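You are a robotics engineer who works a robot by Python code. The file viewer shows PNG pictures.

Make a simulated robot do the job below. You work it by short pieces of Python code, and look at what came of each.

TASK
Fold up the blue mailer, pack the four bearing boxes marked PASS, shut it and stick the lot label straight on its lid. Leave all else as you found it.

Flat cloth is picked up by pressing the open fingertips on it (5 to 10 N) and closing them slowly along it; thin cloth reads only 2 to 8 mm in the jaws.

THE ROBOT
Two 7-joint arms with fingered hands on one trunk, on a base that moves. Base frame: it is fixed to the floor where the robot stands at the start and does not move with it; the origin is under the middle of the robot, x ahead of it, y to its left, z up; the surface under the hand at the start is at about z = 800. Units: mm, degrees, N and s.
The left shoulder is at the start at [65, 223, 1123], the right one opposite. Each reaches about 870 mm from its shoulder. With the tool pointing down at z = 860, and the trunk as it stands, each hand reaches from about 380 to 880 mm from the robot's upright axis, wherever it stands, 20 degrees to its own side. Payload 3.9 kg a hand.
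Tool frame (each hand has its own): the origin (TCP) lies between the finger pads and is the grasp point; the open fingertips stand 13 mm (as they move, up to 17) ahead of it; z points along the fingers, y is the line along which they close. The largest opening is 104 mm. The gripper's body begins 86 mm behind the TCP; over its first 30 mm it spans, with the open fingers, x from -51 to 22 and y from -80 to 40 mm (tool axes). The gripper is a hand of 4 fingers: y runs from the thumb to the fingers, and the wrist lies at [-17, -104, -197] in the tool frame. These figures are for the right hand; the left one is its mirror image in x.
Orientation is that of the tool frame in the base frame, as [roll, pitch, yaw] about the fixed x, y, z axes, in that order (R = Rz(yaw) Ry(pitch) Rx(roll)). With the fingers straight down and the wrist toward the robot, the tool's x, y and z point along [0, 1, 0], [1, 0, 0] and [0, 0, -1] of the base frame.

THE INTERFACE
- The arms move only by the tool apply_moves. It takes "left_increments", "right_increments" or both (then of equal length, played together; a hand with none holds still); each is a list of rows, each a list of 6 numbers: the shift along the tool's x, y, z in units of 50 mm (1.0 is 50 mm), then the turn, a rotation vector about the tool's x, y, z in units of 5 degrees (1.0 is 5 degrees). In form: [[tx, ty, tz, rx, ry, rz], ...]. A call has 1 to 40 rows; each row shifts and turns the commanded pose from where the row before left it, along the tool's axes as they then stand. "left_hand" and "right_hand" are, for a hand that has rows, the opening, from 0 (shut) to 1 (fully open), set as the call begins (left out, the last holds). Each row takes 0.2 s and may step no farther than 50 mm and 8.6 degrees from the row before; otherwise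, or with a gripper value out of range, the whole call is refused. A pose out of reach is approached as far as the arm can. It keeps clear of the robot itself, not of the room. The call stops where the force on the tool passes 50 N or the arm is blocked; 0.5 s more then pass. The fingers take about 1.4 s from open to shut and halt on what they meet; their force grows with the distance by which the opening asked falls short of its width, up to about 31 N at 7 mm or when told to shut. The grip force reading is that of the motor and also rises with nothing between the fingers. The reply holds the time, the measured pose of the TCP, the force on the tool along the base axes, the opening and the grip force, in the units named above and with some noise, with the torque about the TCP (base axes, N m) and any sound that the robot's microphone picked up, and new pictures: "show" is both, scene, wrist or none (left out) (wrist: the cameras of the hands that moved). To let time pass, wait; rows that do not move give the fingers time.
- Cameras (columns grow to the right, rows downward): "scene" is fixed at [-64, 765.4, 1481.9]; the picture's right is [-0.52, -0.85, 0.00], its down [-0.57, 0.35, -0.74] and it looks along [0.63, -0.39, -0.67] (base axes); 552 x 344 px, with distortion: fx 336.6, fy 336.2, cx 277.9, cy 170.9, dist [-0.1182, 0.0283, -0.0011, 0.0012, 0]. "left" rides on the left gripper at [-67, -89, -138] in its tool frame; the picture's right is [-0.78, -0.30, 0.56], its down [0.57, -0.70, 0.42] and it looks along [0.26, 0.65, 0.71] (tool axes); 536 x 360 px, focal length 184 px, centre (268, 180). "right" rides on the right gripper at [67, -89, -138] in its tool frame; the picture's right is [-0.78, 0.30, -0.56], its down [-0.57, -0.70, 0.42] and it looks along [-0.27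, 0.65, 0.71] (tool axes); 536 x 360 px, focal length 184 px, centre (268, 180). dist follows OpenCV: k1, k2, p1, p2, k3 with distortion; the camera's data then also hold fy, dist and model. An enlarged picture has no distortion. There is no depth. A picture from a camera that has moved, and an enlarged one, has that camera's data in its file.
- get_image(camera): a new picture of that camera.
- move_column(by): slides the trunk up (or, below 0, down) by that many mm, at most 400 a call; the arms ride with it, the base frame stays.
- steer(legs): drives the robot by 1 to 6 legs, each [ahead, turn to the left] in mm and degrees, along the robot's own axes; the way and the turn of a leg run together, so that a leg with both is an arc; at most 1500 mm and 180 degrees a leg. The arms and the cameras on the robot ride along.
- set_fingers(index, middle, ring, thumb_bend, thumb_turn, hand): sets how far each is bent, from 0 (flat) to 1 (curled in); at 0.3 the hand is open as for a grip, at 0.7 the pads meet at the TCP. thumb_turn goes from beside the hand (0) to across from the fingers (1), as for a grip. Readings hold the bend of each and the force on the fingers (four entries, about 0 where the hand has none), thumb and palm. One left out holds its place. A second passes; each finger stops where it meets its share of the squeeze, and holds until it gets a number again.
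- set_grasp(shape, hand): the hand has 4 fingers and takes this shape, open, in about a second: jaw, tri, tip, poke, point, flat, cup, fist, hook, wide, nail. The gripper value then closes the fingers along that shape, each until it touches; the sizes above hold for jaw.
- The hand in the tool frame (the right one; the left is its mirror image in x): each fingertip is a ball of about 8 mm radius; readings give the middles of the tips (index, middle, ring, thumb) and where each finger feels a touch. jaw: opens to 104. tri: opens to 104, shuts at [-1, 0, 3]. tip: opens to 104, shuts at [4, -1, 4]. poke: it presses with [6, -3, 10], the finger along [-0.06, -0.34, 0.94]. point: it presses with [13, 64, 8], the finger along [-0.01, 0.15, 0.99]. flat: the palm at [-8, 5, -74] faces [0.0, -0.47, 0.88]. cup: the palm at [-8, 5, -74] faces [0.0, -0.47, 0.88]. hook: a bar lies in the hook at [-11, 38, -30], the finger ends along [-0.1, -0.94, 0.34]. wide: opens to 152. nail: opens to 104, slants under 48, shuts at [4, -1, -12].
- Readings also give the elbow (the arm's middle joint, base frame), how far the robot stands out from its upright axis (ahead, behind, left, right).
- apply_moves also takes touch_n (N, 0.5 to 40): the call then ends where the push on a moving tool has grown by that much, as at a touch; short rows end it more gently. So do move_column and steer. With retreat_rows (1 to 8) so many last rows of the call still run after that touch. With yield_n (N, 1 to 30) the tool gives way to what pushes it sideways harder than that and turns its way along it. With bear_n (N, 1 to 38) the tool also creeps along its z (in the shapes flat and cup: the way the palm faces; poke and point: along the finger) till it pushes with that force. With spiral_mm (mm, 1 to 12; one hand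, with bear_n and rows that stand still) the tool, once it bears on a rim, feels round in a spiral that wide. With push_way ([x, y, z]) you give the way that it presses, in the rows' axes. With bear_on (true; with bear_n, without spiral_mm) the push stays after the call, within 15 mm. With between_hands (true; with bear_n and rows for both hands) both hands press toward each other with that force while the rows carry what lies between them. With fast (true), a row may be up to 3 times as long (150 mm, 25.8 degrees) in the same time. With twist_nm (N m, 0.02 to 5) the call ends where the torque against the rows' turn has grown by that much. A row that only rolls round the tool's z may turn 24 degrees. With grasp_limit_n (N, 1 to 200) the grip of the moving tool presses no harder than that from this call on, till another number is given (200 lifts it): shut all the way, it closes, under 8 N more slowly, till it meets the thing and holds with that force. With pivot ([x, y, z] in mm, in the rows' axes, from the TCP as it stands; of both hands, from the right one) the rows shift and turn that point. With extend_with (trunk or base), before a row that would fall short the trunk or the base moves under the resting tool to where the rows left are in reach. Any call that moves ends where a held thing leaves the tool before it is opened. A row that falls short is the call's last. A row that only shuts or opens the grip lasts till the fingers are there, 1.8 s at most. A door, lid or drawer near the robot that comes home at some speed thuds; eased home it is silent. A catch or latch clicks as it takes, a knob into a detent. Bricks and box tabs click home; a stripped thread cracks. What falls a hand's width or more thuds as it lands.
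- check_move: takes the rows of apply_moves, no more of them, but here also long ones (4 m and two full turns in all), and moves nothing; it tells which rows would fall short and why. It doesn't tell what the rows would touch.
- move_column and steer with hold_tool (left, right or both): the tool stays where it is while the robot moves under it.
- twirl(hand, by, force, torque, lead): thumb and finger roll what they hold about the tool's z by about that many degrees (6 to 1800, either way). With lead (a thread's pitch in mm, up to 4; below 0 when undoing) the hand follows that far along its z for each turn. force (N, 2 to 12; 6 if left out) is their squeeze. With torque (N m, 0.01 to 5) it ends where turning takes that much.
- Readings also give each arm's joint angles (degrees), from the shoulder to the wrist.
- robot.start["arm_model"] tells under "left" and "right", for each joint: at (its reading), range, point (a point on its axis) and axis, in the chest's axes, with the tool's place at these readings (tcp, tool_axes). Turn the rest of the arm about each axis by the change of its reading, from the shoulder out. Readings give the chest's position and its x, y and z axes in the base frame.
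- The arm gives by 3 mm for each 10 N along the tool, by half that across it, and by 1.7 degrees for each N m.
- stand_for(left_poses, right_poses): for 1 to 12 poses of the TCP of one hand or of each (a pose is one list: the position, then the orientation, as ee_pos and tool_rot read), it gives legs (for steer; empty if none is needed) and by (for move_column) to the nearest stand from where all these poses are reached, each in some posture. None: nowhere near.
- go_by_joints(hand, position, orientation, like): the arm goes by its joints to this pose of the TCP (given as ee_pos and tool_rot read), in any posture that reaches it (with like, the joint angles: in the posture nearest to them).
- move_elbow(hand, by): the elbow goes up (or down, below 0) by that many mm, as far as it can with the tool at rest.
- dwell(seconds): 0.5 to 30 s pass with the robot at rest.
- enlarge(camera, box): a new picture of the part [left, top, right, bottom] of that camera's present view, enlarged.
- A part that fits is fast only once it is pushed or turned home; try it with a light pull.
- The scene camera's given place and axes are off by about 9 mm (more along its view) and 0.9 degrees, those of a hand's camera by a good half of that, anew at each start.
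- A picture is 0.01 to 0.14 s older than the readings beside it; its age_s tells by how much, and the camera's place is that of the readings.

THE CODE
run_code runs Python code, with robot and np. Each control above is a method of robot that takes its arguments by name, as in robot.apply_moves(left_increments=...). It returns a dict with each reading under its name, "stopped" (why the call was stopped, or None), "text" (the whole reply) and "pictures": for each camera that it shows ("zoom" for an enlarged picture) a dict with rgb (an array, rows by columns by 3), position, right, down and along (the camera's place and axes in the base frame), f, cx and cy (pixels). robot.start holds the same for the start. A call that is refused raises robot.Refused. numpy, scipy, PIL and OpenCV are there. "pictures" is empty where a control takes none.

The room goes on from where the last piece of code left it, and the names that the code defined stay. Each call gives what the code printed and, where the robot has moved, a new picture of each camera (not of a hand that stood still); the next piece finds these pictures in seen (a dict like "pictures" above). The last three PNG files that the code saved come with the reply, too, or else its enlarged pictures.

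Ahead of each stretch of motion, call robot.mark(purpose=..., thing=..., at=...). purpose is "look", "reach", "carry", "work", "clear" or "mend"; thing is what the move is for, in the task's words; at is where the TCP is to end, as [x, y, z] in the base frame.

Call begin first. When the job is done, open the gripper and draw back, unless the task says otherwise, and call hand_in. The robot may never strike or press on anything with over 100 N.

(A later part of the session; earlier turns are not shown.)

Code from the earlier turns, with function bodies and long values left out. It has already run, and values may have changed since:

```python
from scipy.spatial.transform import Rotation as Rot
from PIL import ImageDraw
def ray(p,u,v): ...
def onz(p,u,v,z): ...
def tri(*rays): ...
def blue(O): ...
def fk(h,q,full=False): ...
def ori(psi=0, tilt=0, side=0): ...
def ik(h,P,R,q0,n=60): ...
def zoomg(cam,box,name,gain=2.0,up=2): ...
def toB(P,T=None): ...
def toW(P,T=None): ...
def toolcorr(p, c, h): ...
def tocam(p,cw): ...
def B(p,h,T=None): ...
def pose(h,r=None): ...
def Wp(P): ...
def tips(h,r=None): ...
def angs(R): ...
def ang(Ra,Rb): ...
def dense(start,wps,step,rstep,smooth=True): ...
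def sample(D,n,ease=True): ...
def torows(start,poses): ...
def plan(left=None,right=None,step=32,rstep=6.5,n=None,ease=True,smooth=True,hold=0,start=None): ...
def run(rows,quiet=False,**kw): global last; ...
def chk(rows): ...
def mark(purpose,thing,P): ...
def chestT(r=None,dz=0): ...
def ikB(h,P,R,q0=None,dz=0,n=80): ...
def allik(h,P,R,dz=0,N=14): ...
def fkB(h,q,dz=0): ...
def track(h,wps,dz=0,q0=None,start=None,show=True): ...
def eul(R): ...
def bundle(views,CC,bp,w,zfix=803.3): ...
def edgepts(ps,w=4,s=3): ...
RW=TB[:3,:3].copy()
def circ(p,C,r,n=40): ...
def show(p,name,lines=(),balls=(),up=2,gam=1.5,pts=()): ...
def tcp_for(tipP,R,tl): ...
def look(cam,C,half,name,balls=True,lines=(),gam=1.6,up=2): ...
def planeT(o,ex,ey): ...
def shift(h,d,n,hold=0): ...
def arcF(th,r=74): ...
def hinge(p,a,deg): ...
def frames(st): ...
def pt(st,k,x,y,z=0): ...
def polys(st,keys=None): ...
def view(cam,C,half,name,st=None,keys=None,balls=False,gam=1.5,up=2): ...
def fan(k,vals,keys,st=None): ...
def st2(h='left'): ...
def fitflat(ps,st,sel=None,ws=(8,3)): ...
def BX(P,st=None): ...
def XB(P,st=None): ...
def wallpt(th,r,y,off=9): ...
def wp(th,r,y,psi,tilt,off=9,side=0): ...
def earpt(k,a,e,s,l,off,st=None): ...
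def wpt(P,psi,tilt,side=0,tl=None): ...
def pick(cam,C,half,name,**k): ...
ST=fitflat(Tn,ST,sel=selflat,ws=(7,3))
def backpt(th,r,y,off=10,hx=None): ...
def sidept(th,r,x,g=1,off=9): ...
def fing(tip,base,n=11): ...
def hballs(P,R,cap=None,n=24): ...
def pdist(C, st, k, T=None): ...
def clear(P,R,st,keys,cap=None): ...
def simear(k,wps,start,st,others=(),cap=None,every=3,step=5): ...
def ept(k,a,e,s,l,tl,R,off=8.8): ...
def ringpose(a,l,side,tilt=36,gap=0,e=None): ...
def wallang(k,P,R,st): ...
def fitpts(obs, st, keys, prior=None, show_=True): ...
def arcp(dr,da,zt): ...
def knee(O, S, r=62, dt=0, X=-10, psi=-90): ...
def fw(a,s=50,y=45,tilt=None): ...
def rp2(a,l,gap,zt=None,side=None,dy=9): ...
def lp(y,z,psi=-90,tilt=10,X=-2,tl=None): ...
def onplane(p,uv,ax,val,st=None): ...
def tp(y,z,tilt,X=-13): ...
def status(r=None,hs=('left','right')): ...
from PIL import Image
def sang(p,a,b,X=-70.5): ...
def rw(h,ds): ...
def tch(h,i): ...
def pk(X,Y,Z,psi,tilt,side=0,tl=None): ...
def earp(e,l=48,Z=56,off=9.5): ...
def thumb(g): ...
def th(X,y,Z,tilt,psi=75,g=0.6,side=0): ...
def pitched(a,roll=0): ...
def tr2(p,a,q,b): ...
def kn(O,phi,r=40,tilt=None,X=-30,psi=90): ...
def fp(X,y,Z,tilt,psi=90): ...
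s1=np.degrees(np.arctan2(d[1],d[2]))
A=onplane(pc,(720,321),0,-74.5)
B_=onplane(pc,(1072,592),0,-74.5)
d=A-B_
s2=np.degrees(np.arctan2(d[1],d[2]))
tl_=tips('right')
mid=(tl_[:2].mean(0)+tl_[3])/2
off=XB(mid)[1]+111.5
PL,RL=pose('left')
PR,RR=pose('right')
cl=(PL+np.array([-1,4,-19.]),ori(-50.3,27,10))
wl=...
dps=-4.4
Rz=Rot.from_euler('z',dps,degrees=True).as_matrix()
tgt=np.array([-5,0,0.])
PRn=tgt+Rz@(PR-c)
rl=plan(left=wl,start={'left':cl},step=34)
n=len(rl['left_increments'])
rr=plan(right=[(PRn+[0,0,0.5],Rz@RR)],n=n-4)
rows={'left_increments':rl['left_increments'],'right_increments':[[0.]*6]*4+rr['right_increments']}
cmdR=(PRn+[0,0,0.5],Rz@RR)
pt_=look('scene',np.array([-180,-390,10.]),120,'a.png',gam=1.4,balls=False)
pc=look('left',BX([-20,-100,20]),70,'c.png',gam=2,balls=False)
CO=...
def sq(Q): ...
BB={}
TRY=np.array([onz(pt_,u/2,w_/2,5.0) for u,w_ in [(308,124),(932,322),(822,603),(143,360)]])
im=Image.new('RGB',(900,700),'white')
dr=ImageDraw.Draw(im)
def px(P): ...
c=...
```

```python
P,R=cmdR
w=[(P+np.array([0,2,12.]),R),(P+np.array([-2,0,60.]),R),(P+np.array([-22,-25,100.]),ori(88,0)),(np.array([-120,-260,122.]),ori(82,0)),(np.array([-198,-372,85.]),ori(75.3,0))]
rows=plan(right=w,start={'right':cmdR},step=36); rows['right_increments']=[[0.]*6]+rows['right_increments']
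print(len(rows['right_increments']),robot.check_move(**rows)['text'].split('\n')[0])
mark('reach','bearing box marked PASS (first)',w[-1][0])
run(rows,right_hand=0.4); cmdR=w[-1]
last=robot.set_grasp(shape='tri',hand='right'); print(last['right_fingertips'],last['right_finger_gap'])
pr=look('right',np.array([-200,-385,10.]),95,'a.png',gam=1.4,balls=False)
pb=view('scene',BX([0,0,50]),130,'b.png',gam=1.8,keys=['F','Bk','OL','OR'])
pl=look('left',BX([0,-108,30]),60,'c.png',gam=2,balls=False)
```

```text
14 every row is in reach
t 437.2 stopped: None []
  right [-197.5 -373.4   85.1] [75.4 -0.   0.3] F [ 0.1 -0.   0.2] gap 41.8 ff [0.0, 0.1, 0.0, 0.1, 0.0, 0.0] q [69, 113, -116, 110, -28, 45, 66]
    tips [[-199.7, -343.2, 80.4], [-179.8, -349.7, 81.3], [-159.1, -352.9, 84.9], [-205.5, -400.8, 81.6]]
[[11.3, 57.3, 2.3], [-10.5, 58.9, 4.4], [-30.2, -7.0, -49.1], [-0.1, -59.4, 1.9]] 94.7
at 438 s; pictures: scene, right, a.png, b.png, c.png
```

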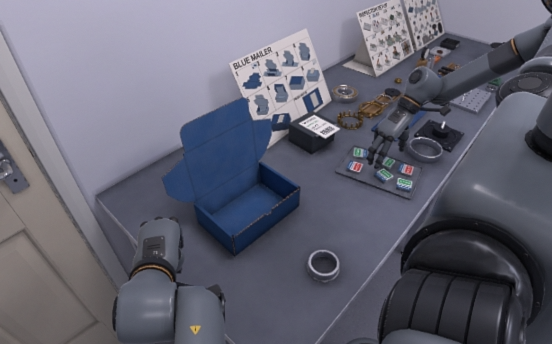

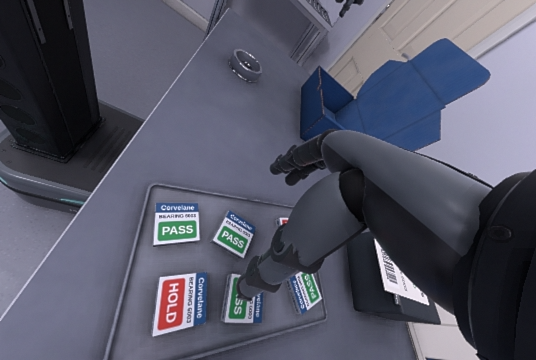

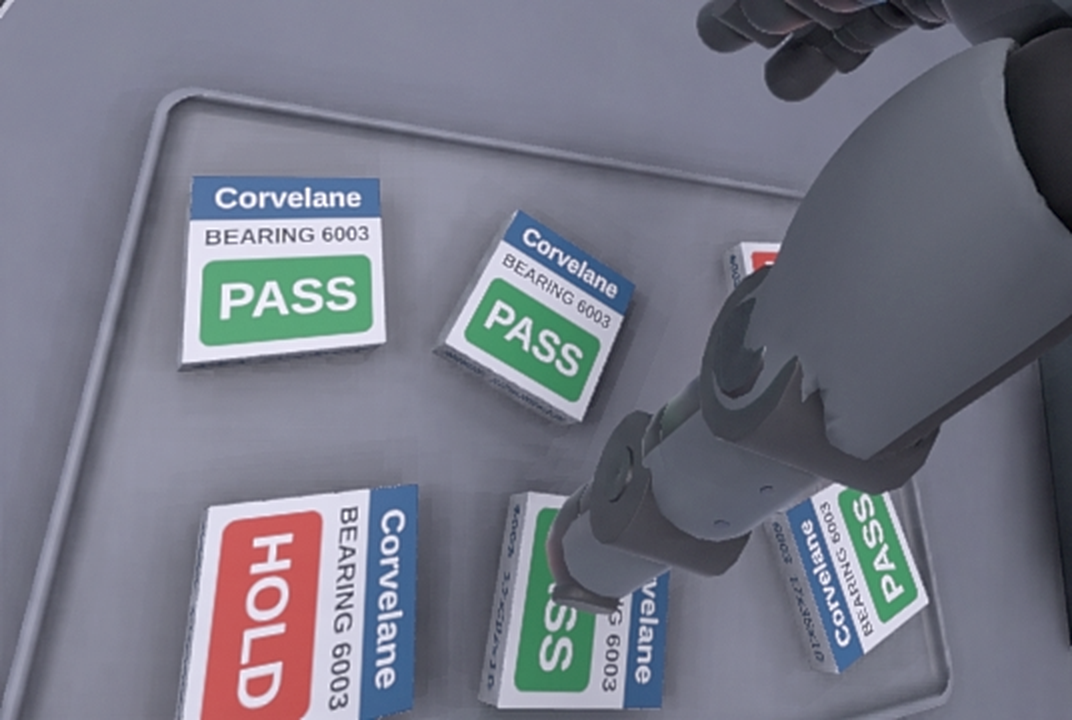

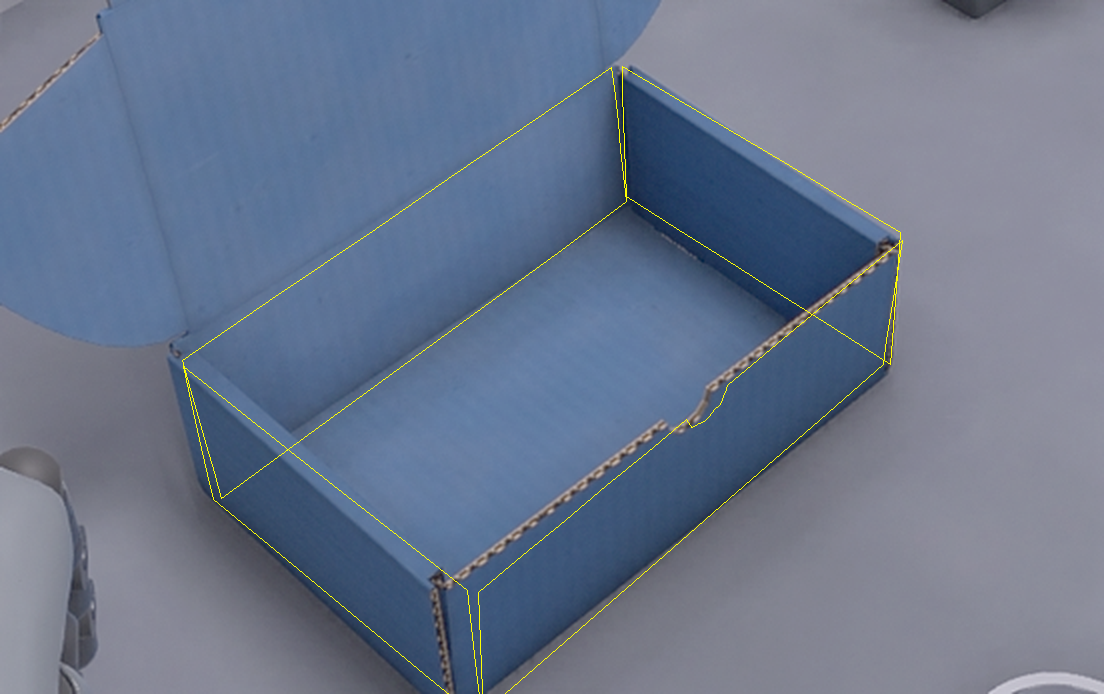

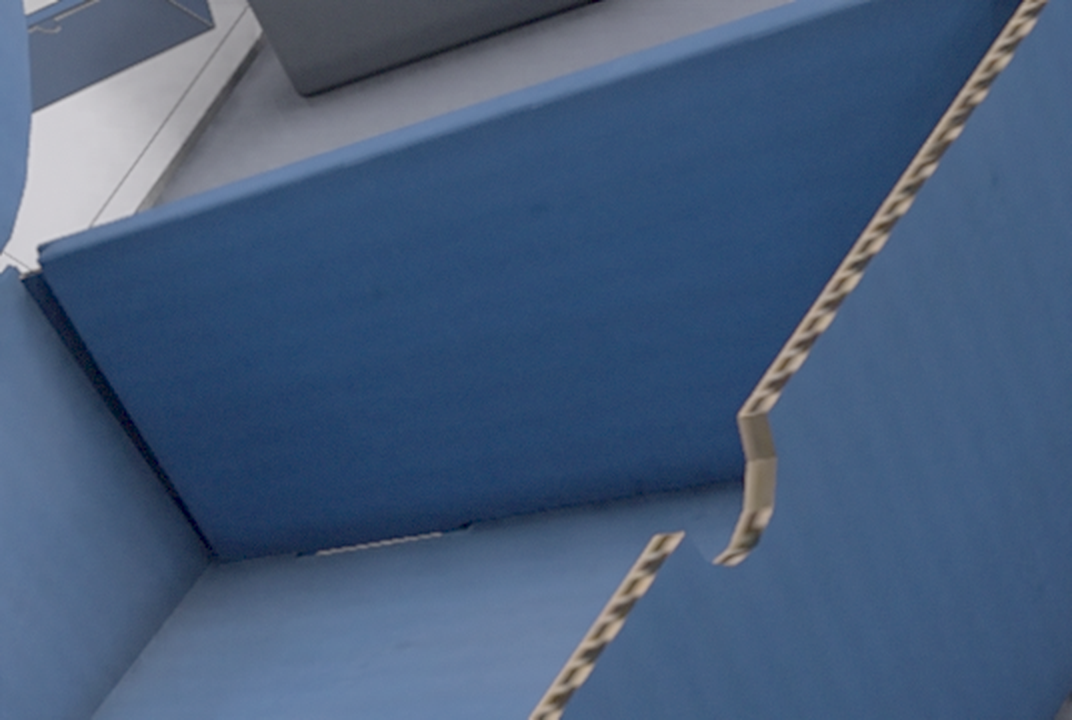

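```python
obs=[(pb,(895,245),'F',(-147,-112)),(pb,(449,583),'F',(-147,112)),(pb,(172,345),'Bk',(146.5,112)),(pb,(615,68),'Bk',(146.5,-112)),(pb,(630,207),'base',(71.5,-107,0)),(pb,(712,387),'F',(-147,-11)),(pb,(665,424),'F',(-147,11))]
S3=fitpts(obs,ST,['x','y','yaw','F','Bk']); ST.update(S3)
CR={'D':[(192,177),(380,179),(386,343),(182,362)],'C':[(517,211),(635,288),(582,421),(443,343)]}
for k,v in CR.items():
    Q=np.array([onz(pr,u/2,w_/2,13.0) for u,w_ in v]); c,a,L=sq(Q); print(k,np.round(c,1),round(a,1),np.round(L,1))
for a,b in [((192,177),(818,524)),((380,179),(683,489)),((386,343),(705,414)),((182,362),(831,446)),((517,211),(577,445)),((635,288),(488,378)),((582,421),(573,333)),((443,343),(662,400))]:
    X_,res=tri(ray(pr,a[0]/2,a[1]/2),ray(pt_,b[0]/2,b[1]/2)); print(np.round(X_,1),np.round(res,1))
p1=look('scene',BX([40,-107,5]),30,'a.png',gam=2,balls=False)
p2=look('left',BX([40,-107,3]),25,'b.png',gam=2,balls=False)
p3=look('right',BX([-35,107,10]),45,'c.png',gam=2,balls=False)
```

```text
{'x': -4.2, 'y': 1.4, 'yaw': -2.3, 'F': 89.7, 'Bk': 83.0} res [0.5 0.5 0.2 0.9 1.1 0.6 1.8]
D [-266.1 -377.5   13. ] 18.8 [42.  41.5 41.7 41.1]
C [-200.3 -373.1   13. ] -15.4 [41.9 40.2 42.3 41.1]
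[-293.2 -365.6   14.9] [0.7 0.7]
[-252.9 -351.7   14.2] [0.2 0.2]
[-240.6 -390.9   14.6] [0.6 0.6]
[-279.9 -404.1   15.1] [0.8 0.8]
[-215.4 -348.    13.6] [0.2 0.2]
[-175.1 -359.2   12.7] [0.4 0.4]
[-186.5 -398.5   14.9] [0.3 0.3]
[-226.6 -387.7   14.4] [0.1 0.1]
at 438 s; pictures: a.png, b.png, c.png
```

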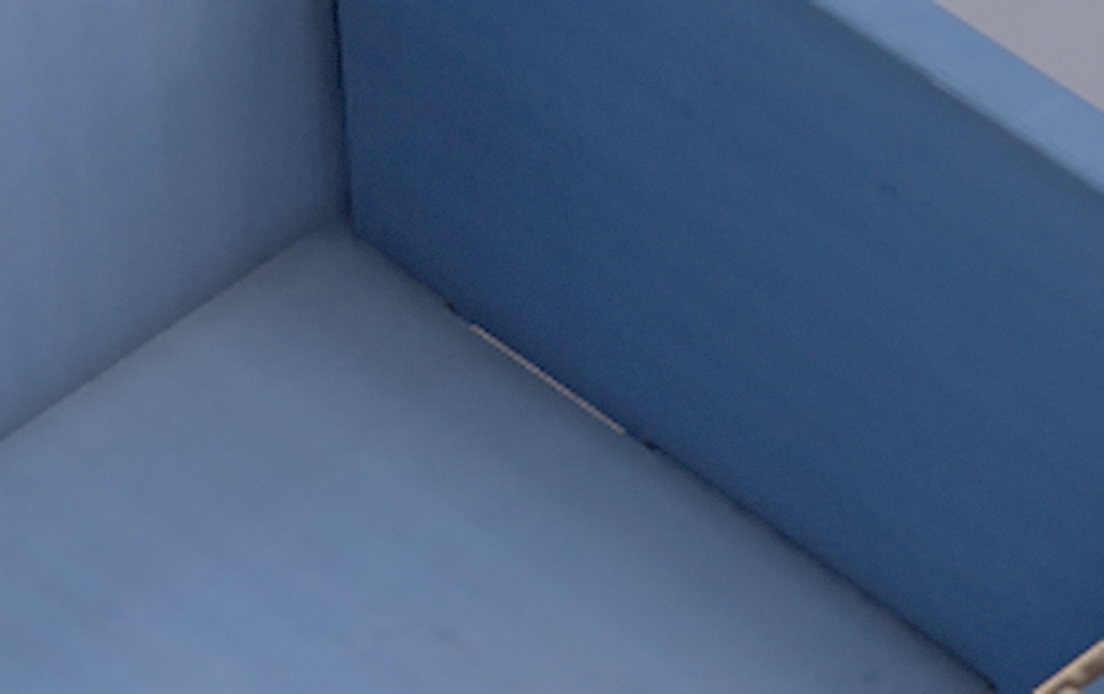

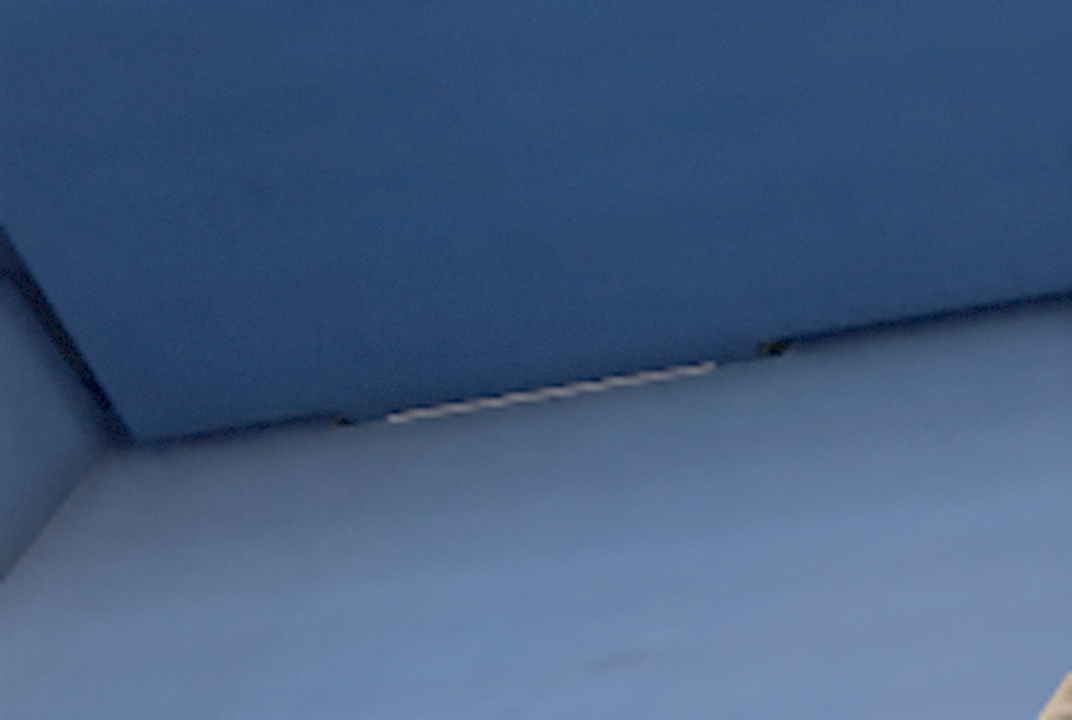

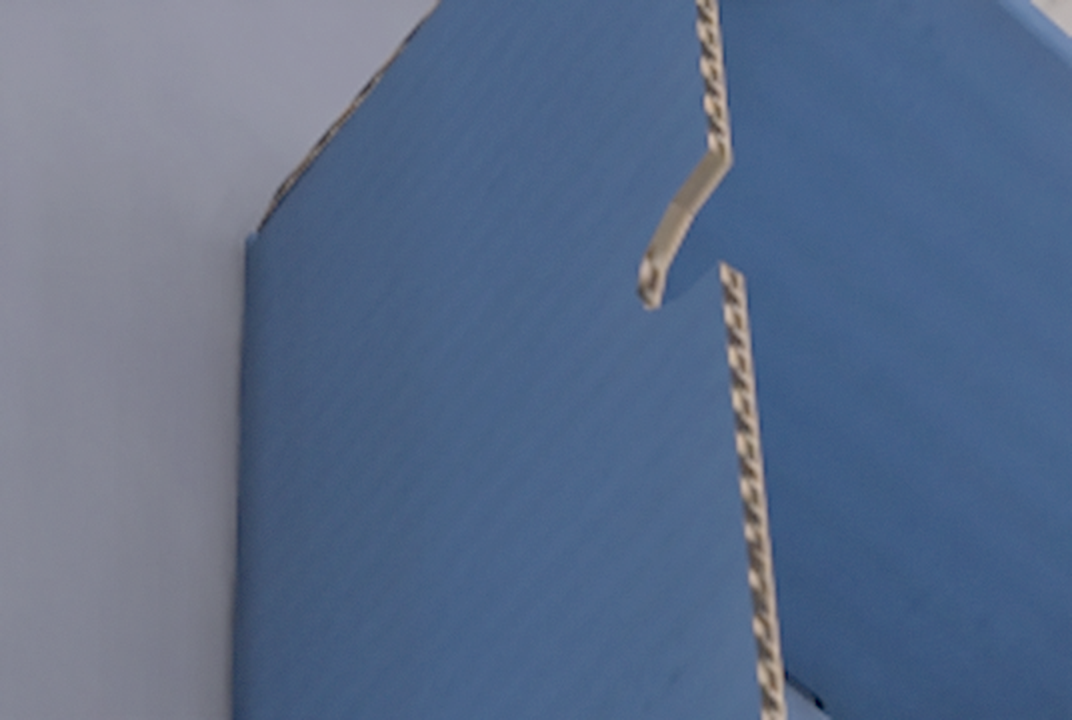

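```python
p1=look('left',BX([-70,112,73]),11,'a.png',gam=2,balls=False)
p2=look('left',BX([-70,-112,73]),14,'b.png',gam=2,balls=False)
p3=look('right',BX([-70,-112,73]),14,'c.png',gam=2,balls=False)
print(XB(p1['position']),XB(p3['position']))
```

```text
[-223.23707736  263.6887517   246.33048429] [-260.95520435 -454.05162911  220.24435119]
at 438 s; pictures: a.png, b.png, c.png
```

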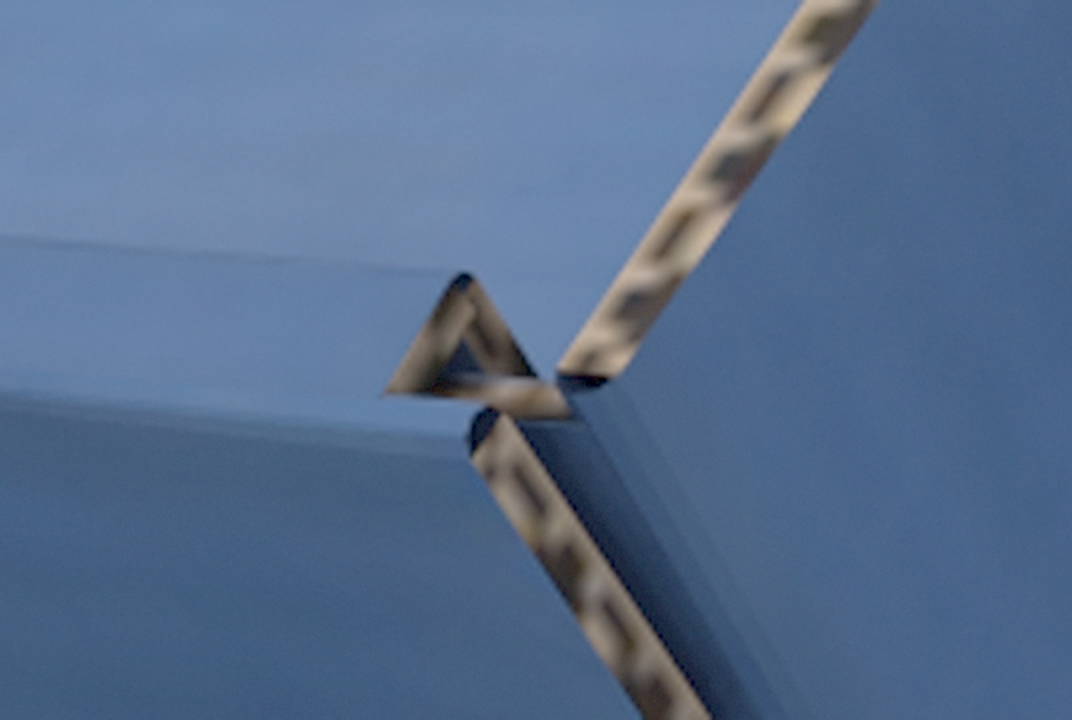

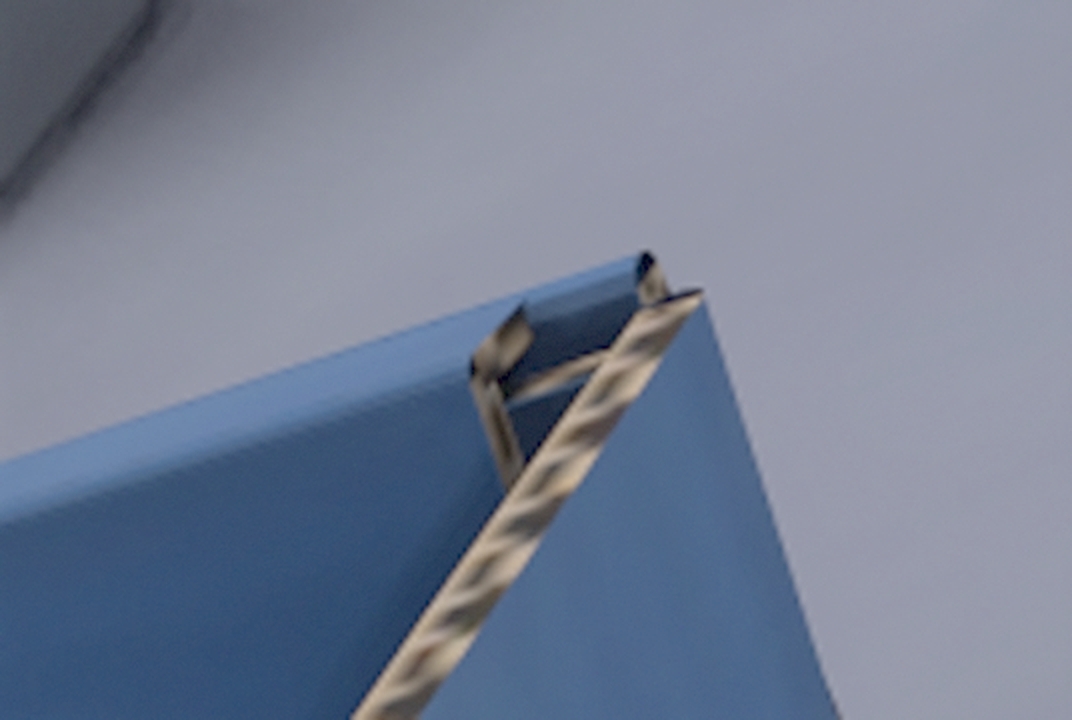

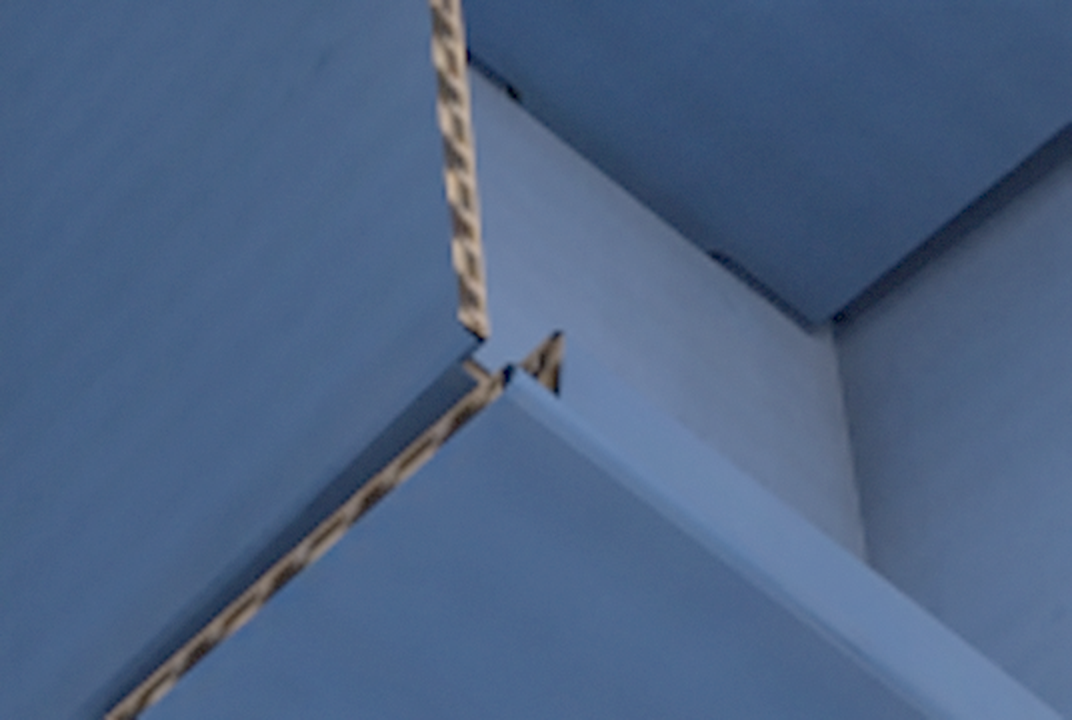

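```python
p4=look('scene',BX([-70,112,73]),18,'a.png',gam=2,balls=False)
p5=look('scene',BX([-70,-112,73]),18,'b.png',gam=2,balls=False)
p6=look('right',BX([-70,112,73]),20,'c.png',gam=2,balls=False)
```

```text
at 438 s; pictures: a.png, b.png, c.png
```

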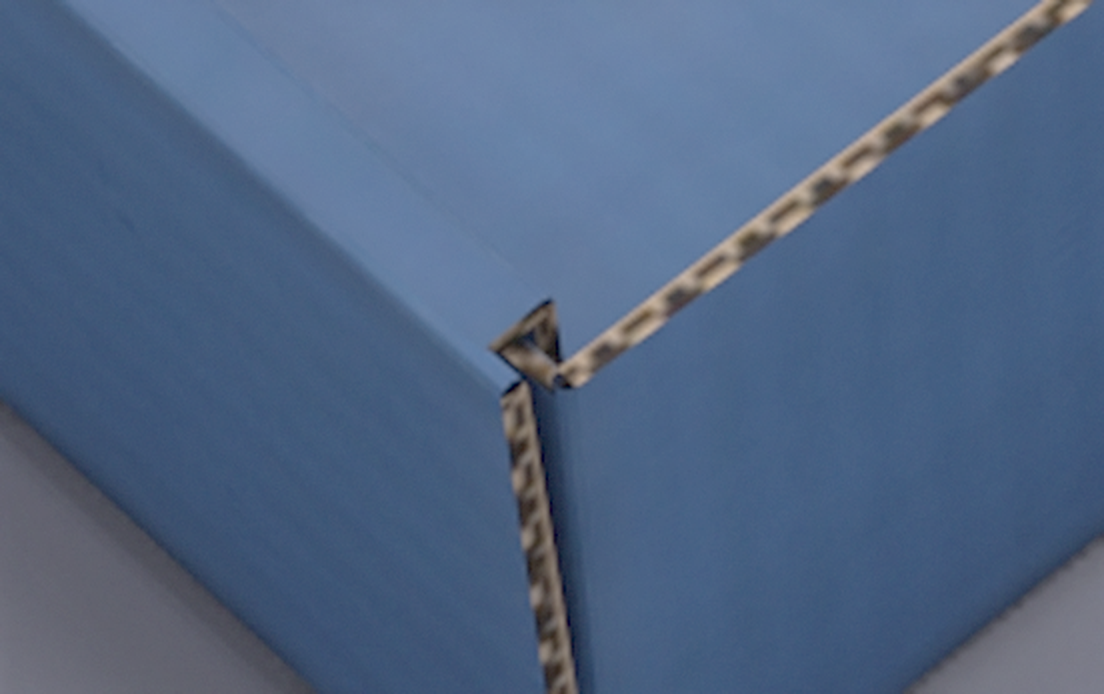

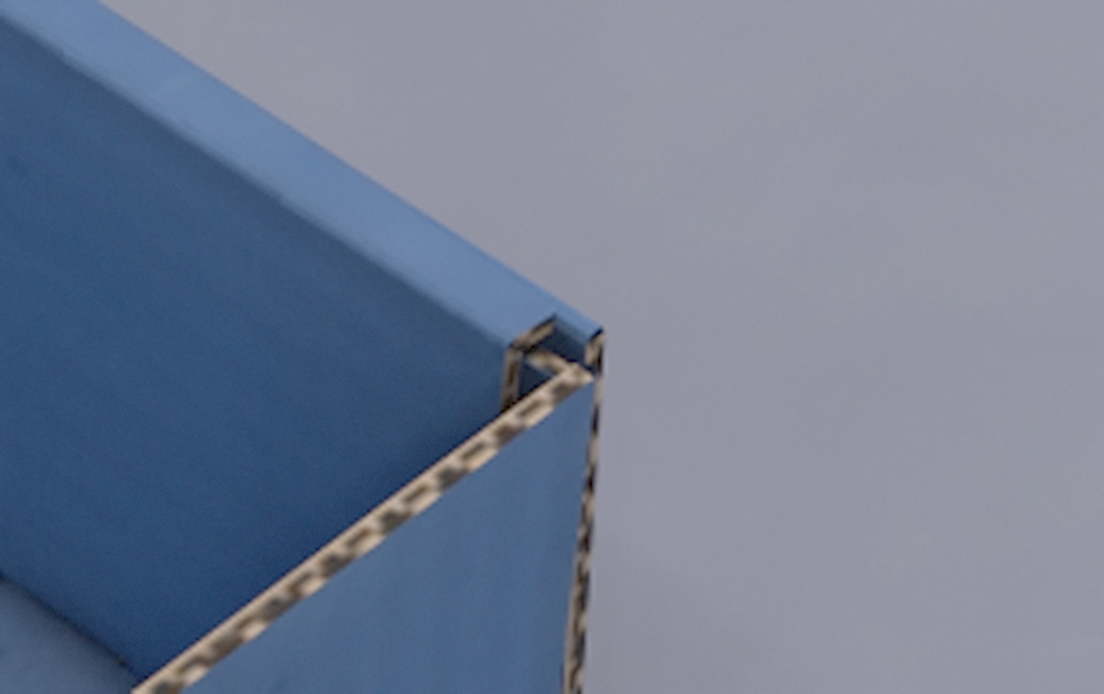

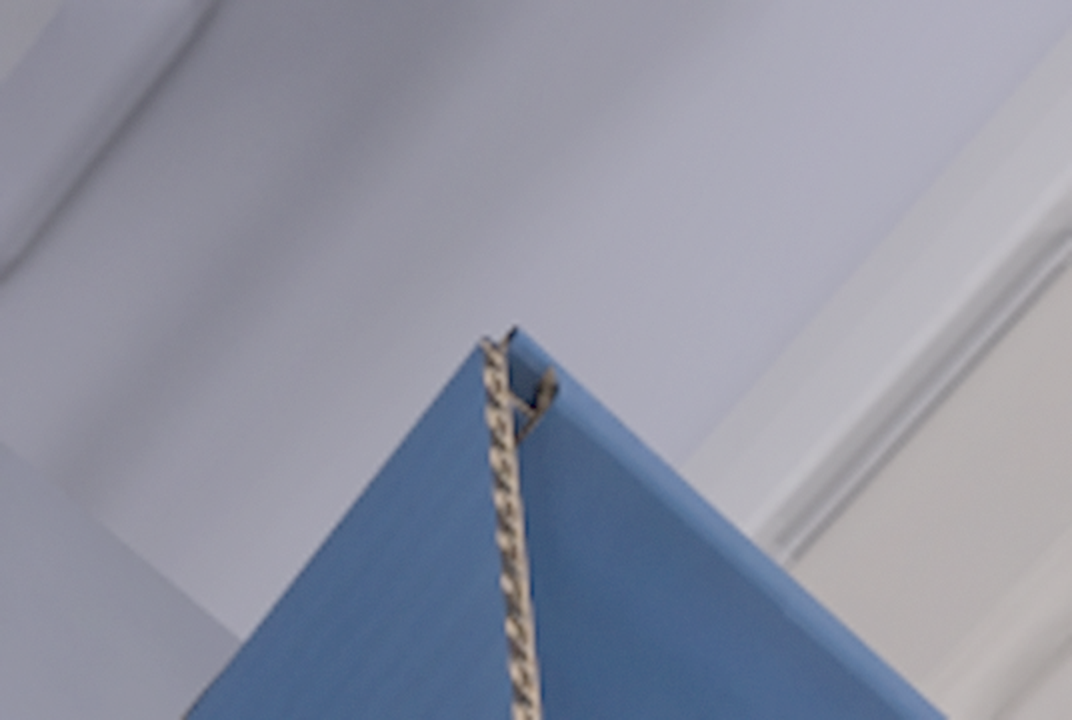

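```python
def sa(p,a,b,X=-70.5):
    A=onplane(p,a,0,X);B_=onplane(p,b,0,X);d=B_-A;return round(float(np.degrees(np.arctan2(abs(d[1]),d[2]))),1),round(float(np.linalg.norm(d)),1)
print('left ',sa(p1,(385,393),(454,280)),sa(p4,(490,347),(545,300)),'front wall edge ref',sa(p1,(557,370),(805,0),-74.5))
print('right',sa(p2,(523,305),(471,358)),sa(p5,(554,314),(508,345)),'ref',sa(p2,(640,308),(352,720),-71.5))
q1=look('right',BX([38,107,3]),30,'a.png',gam=2,balls=False)
q2=look('scene',BX([75,112,73]),18,'b.png',gam=2,balls=False)
q3=look('left',BX([75,-112,73]),16,'c.png',gam=2,balls=False)
```

```text
left  (86.6, 5.9) (83.3, 5.8) front wall edge ref (89.8, 20.4)
right (81.9, 6.1) (85.8, 6.4) ref (89.0, 36.9)
at 438 s; pictures: a.png, b.png, c.png
```

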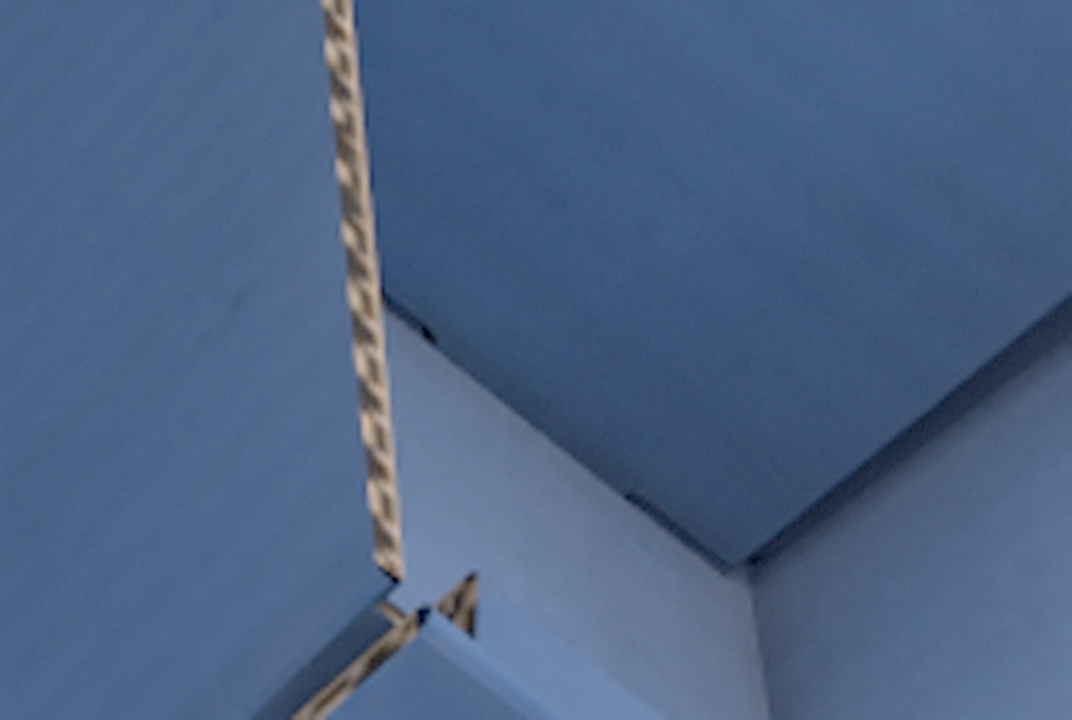

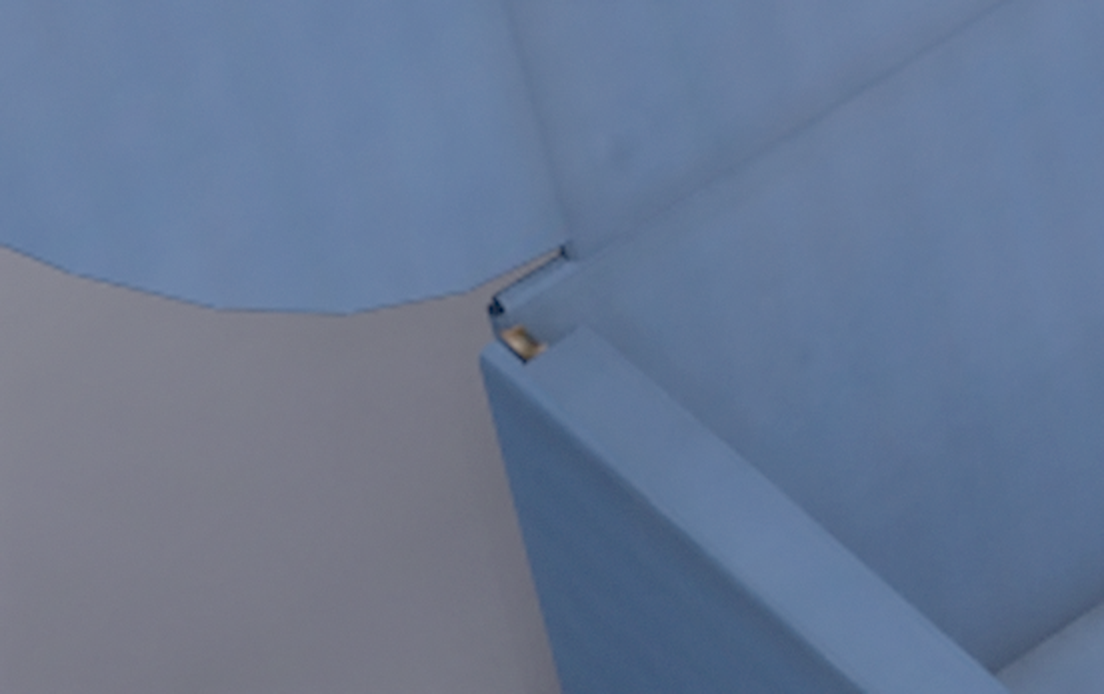

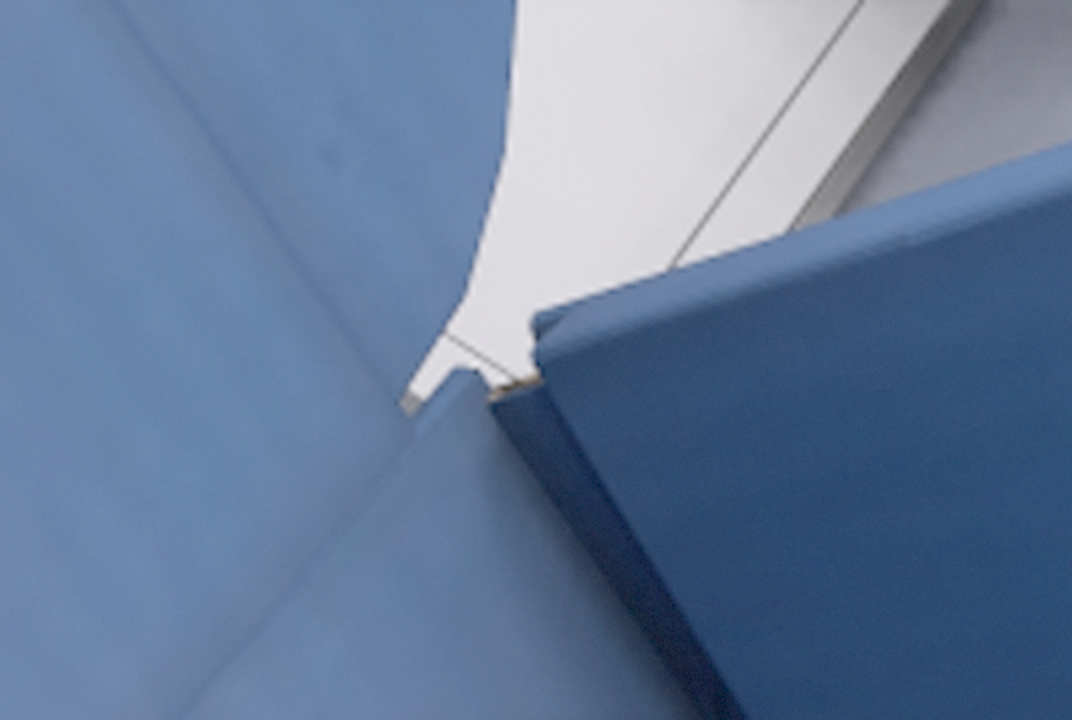

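```python
def gp(c,psi,z=13.3):
    R=ori(psi,0); return (np.array([c[0],c[1],z])+R@np.array([1,0,0.]),R)
G=gp((-200.9,-373.3),74.7)
rows=plan(right=[(G[0]+[0,0,22],G[1]),G],start={'right':cmdR},n=7)
mark('reach','bearing box marked PASS (first)',G[0])
run(rows,right_hand=0.52); cmdR=G
pr=look('right',G[0],45,'a.png',gam=1.5,balls=False)
F=RW.T@np.array(last['right_wrist_force'])
if F[2]<4:
    run({'right_increments':[[0.]*6]},right_hand=0.0,grasp_limit_n=15)
    print(last.get('right_touch'))
    pr=look('right',G[0],45,'b.png',gam=1.5,balls=False)
```

```text
t 440.0 stopped: None []
  right [-201.2 -375.6   12.3] [75.1 -0.1  0.5] F [0.3 0.2 2.5] gap 53.2 ff [0.5, 0.2, 0.0, 0.1, 1.5, 0.1] q [61, 104, -118, 105, -17, 37, 53]
    tips [[-202.1, -339.3, 8.2], [-181.9, -345.0, 9.2], [-173.2, -390.0, 66.3], [-210.5, -411.4, 9.4]]
t 440.7 stopped: None []
  right [-201.  -375.4   13. ] [75.1 -0.2  0.4] F [-0.3  0.4  3.7] gap 42.1 ff [1.0, 0.0, 0.1, 0.0, 2.7, 0.0] q [62, 104, -118, 105, -17, 37, 53]
    tips [[-202.2, -346.7, 9.7], [-183.4, -350.9, 9.3], [-173.1, -389.7, 67.1], [-209.4, -405.5, 9.9]]
[[12.7, 26.0, 10.2], None, None, [4.5, -34.8, 13.1]]
at 441 s; pictures: scene, right, a.png, b.png
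```

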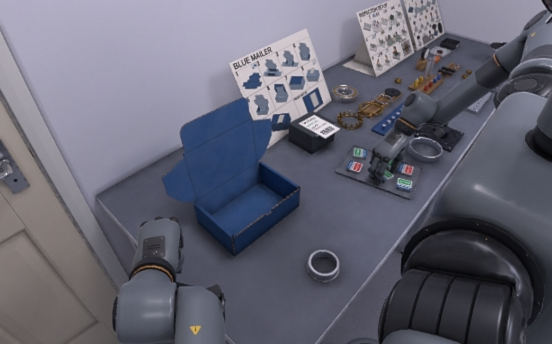

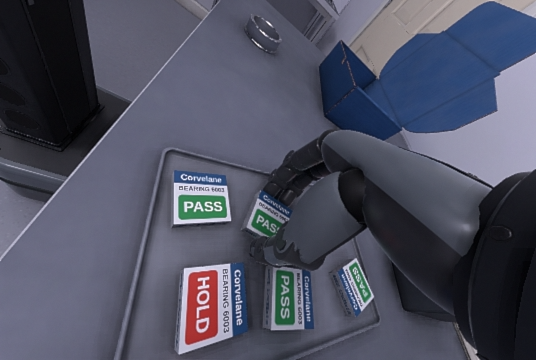

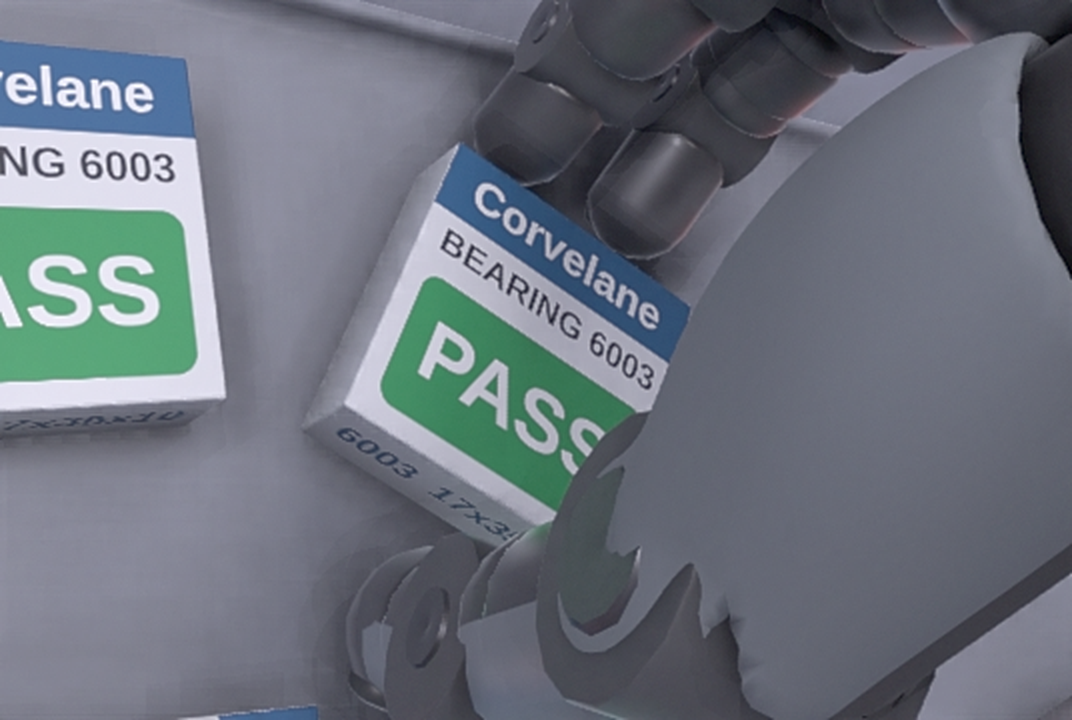

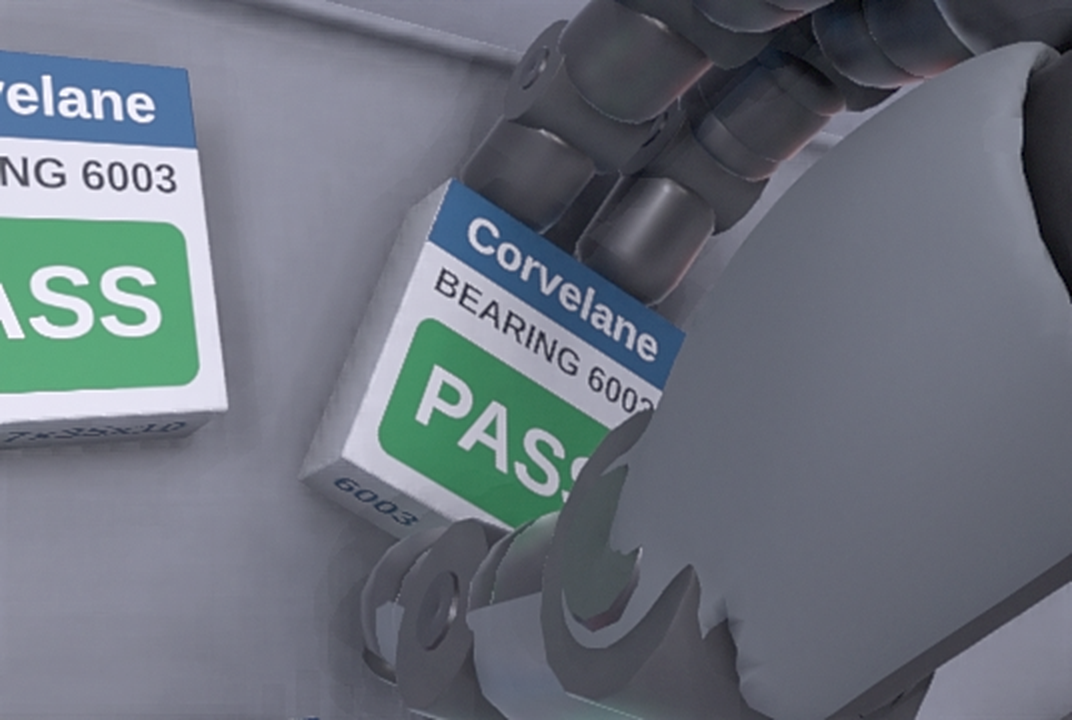

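```python
run(rw('right',[(0,0,1.5),(0,0,0),(0,0,0)]),right_hand=0.33,grasp_limit_n=200)
cmdR=(cmdR[0]+[0,0,1.5],cmdR[1])
ff=last['right_finger forces']
def carry(X,Y,z=19):
    R=ori(90+ST['yaw'],0); T=BX([X,Y,z]); P0,R0_=cmdR
    a=angs(R0_)[0]; up=P0+np.array([0,0,38.]); d=T-P0
    mid=P0+d*0.42; mid[2]=112
    pre=T+np.array([-0.10*d[0],-0.10*d[1],0]); pre[2]=108
    dn=T.copy(); dn[2]=66
    w=[(up,R0_),(mid,ori(a+(90+ST['yaw']-a)*0.6,0)),(pre,R),(dn,R),(T,R)]
    return w
if ff[4]>8 and 36<last['right_finger_gap']<45:
    w=carry(13,44); rows=plan(right=w,start={'right':cmdR},step=38)
    print(len(rows['right_increments']),robot.check_move(**rows)['text'].split('\n')[0])
    S_=sample(dense(cmdR,w,38,6.5,True),40,False); print([np.round(XB(p)).astype(int).tolist() for p,_ in S_[::2]])
```

```text
t 441.8 stopped: None []
  right [-200.9 -375.3   14.6] [75.1 -0.1  0.4] F [-0.2  0.9 -0.1] gap 37.5 ff [4.3, 3.5, 0.0, 0.1, 7.8, 0.1] q [62, 104, -118, 105, -17, 37, 53]
    tips [[-202.9, -348.5, 10.7], [-183.6, -353.0, 9.6], [-173.0, -389.3, 75.7], [-208.4, -402.7, 10.9]]
at 442 s; pictures: scene, right
```

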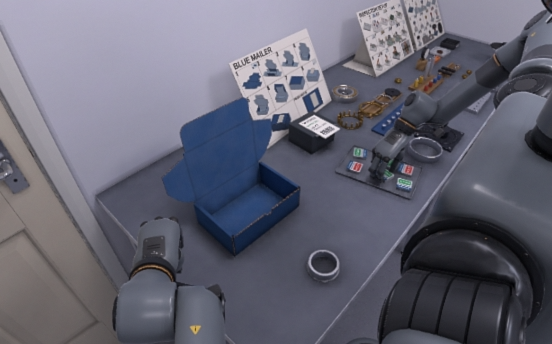

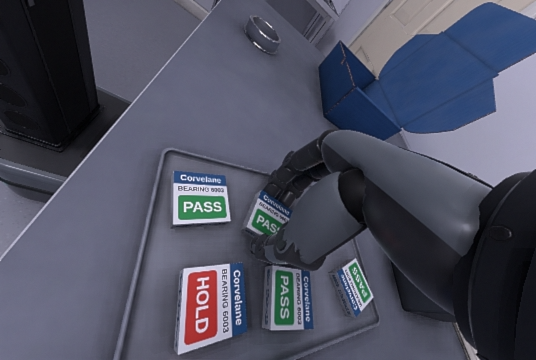

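```python
CAPt={'i':((11,30,4),(12,42,-43),8,10.5),'m':((-11,30,4),(-11,43,-43),8,10.5),'mk':((-11,43,-43),(-11,32,-82),10.5,11),'r':((-30,-7,-50),(-33,28,-42),8,10.5),'r2':((-33,28,-42),(-34,31,-83),10.5,11),
      't':((0,-30,3),(3,-46,-22),8,11),'t2':((3,-46,-22),(6,-54,-50),11,14),'t3':((6,-54,-50),(10,-42,-85),14,16),'b1':((-25,15,-95),(-25,-50,-125),22,24),'b2':((3,15,-95),(0,-50,-125),22,24),'w':((-15,-60,-140),(-17,-104,-197),35,50),'cam':((67,-89,-138),(60,-100,-160),20,15),
      'o1':((-15,-14,7),(-15,14,7),8,8),'o2':((13,-14,7),(13,14,7),8,8)}
def pathclear(start,w,keys,cap,st=None,n=50):
    S_=sample(dense(start,w,38,6.5,True),n,False); best={}
    for i,(P,R) in enumerate(S_):
        for k,v in clear(P,R,st or ST,keys,cap=cap).items():
            if k not in best or v[0]<best[k][0]: best[k]=(v[0],v[1],i)
    return best
KEYS=['F','Bk','OR','SR','IR','IL','SL','Lid','DR']
w=carry(13,44); print(pathclear(cmdR,w,KEYS,CAPt))
rows=plan(right=w,start={'right':cmdR},step=38); print(len(rows['right_increments']),robot.check_move(**rows)['text'].split('\n')[0])
```

```text
{'F': (22.1, 'o215', 28), 'Bk': (23.5, 'r23', 49), 'OR': (21.5, 'o14', 29), 'SR': (20.7, 'o10', 30), 'IR': (20.7, 'o10', 30), 'IL': (10.8, 'm23', 48), 'SL': (10.8, 'm23', 48), 'Lid': (16.4, 'w23', 49), 'DR': (29.5, 'w23', 49)}
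17 every row is in reach
at 442 s; pictures: scene
```

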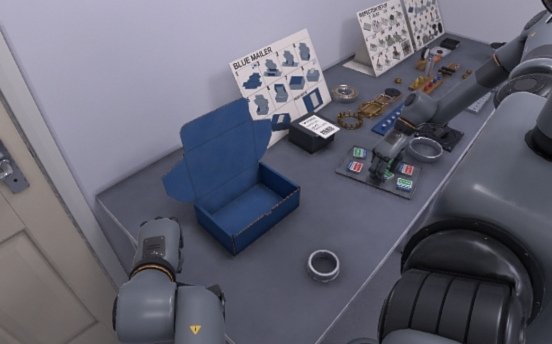

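```python
mark('carry','bearing box marked PASS (first)',w[-1][0]-[0,0,4])
run(rows,right_hand=0.30); cmdR=w[-1]
run(rw('right',[(0,0,-2.5)]*4),touch_n=2)
print(XB(pose('right')[0]))
pb=look('scene',BX([0,20,20]),110,'b.png',gam=1.8,balls=False)
pr=look('right',pose('right')[0],60,'a.png',gam=1.8,balls=False)
```

```text
t 445.7 stopped: None []
  right [ 9.  45.3 18.5] [87.7  0.3  0.2] F [ 0.3  0.  -1.2] gap 34.7 ff [8.7, 7.6, 0.0, 0.1, 16.3, 0.0] q [78, 33, -107, 65, -31, 34, 101]
    tips [[0.5, 68.7, 14.6], [20.8, 69.2, 14.7], [39.1, 40.0, 82.1], [8.0, 17.0, 15.6]]
t 447.1 stopped: stopped in row 4 (right hand): the force on the tool changed by as much as was asked; the commanded pose now lies on the row's line, as far along as the tool got ["stopped in row 4 (right hand): the force on the tool changed by as much as was asked; the commanded pose now lies on the row's line, as far along as the tool got"]
  right [ 9.  43.  12.7] [87.7  0.2  0.1] F [-1.   1.6 -0.5] gap 34.7 ff [8.9, 7.7, 0.0, 0.0, 17.5, 0.1] q [77, 32, -107, 63, -31, 35, 100]
    tips [[0.5, 66.3, 8.8], [20.8, 66.9, 8.8], [38.9, 37.8, 76.4], [8.0, 14.7, 9.9]]
[11.53475875 42.08020376 12.6649584 ]
at 447 s; pictures: scene, right, b.png, a.png
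```

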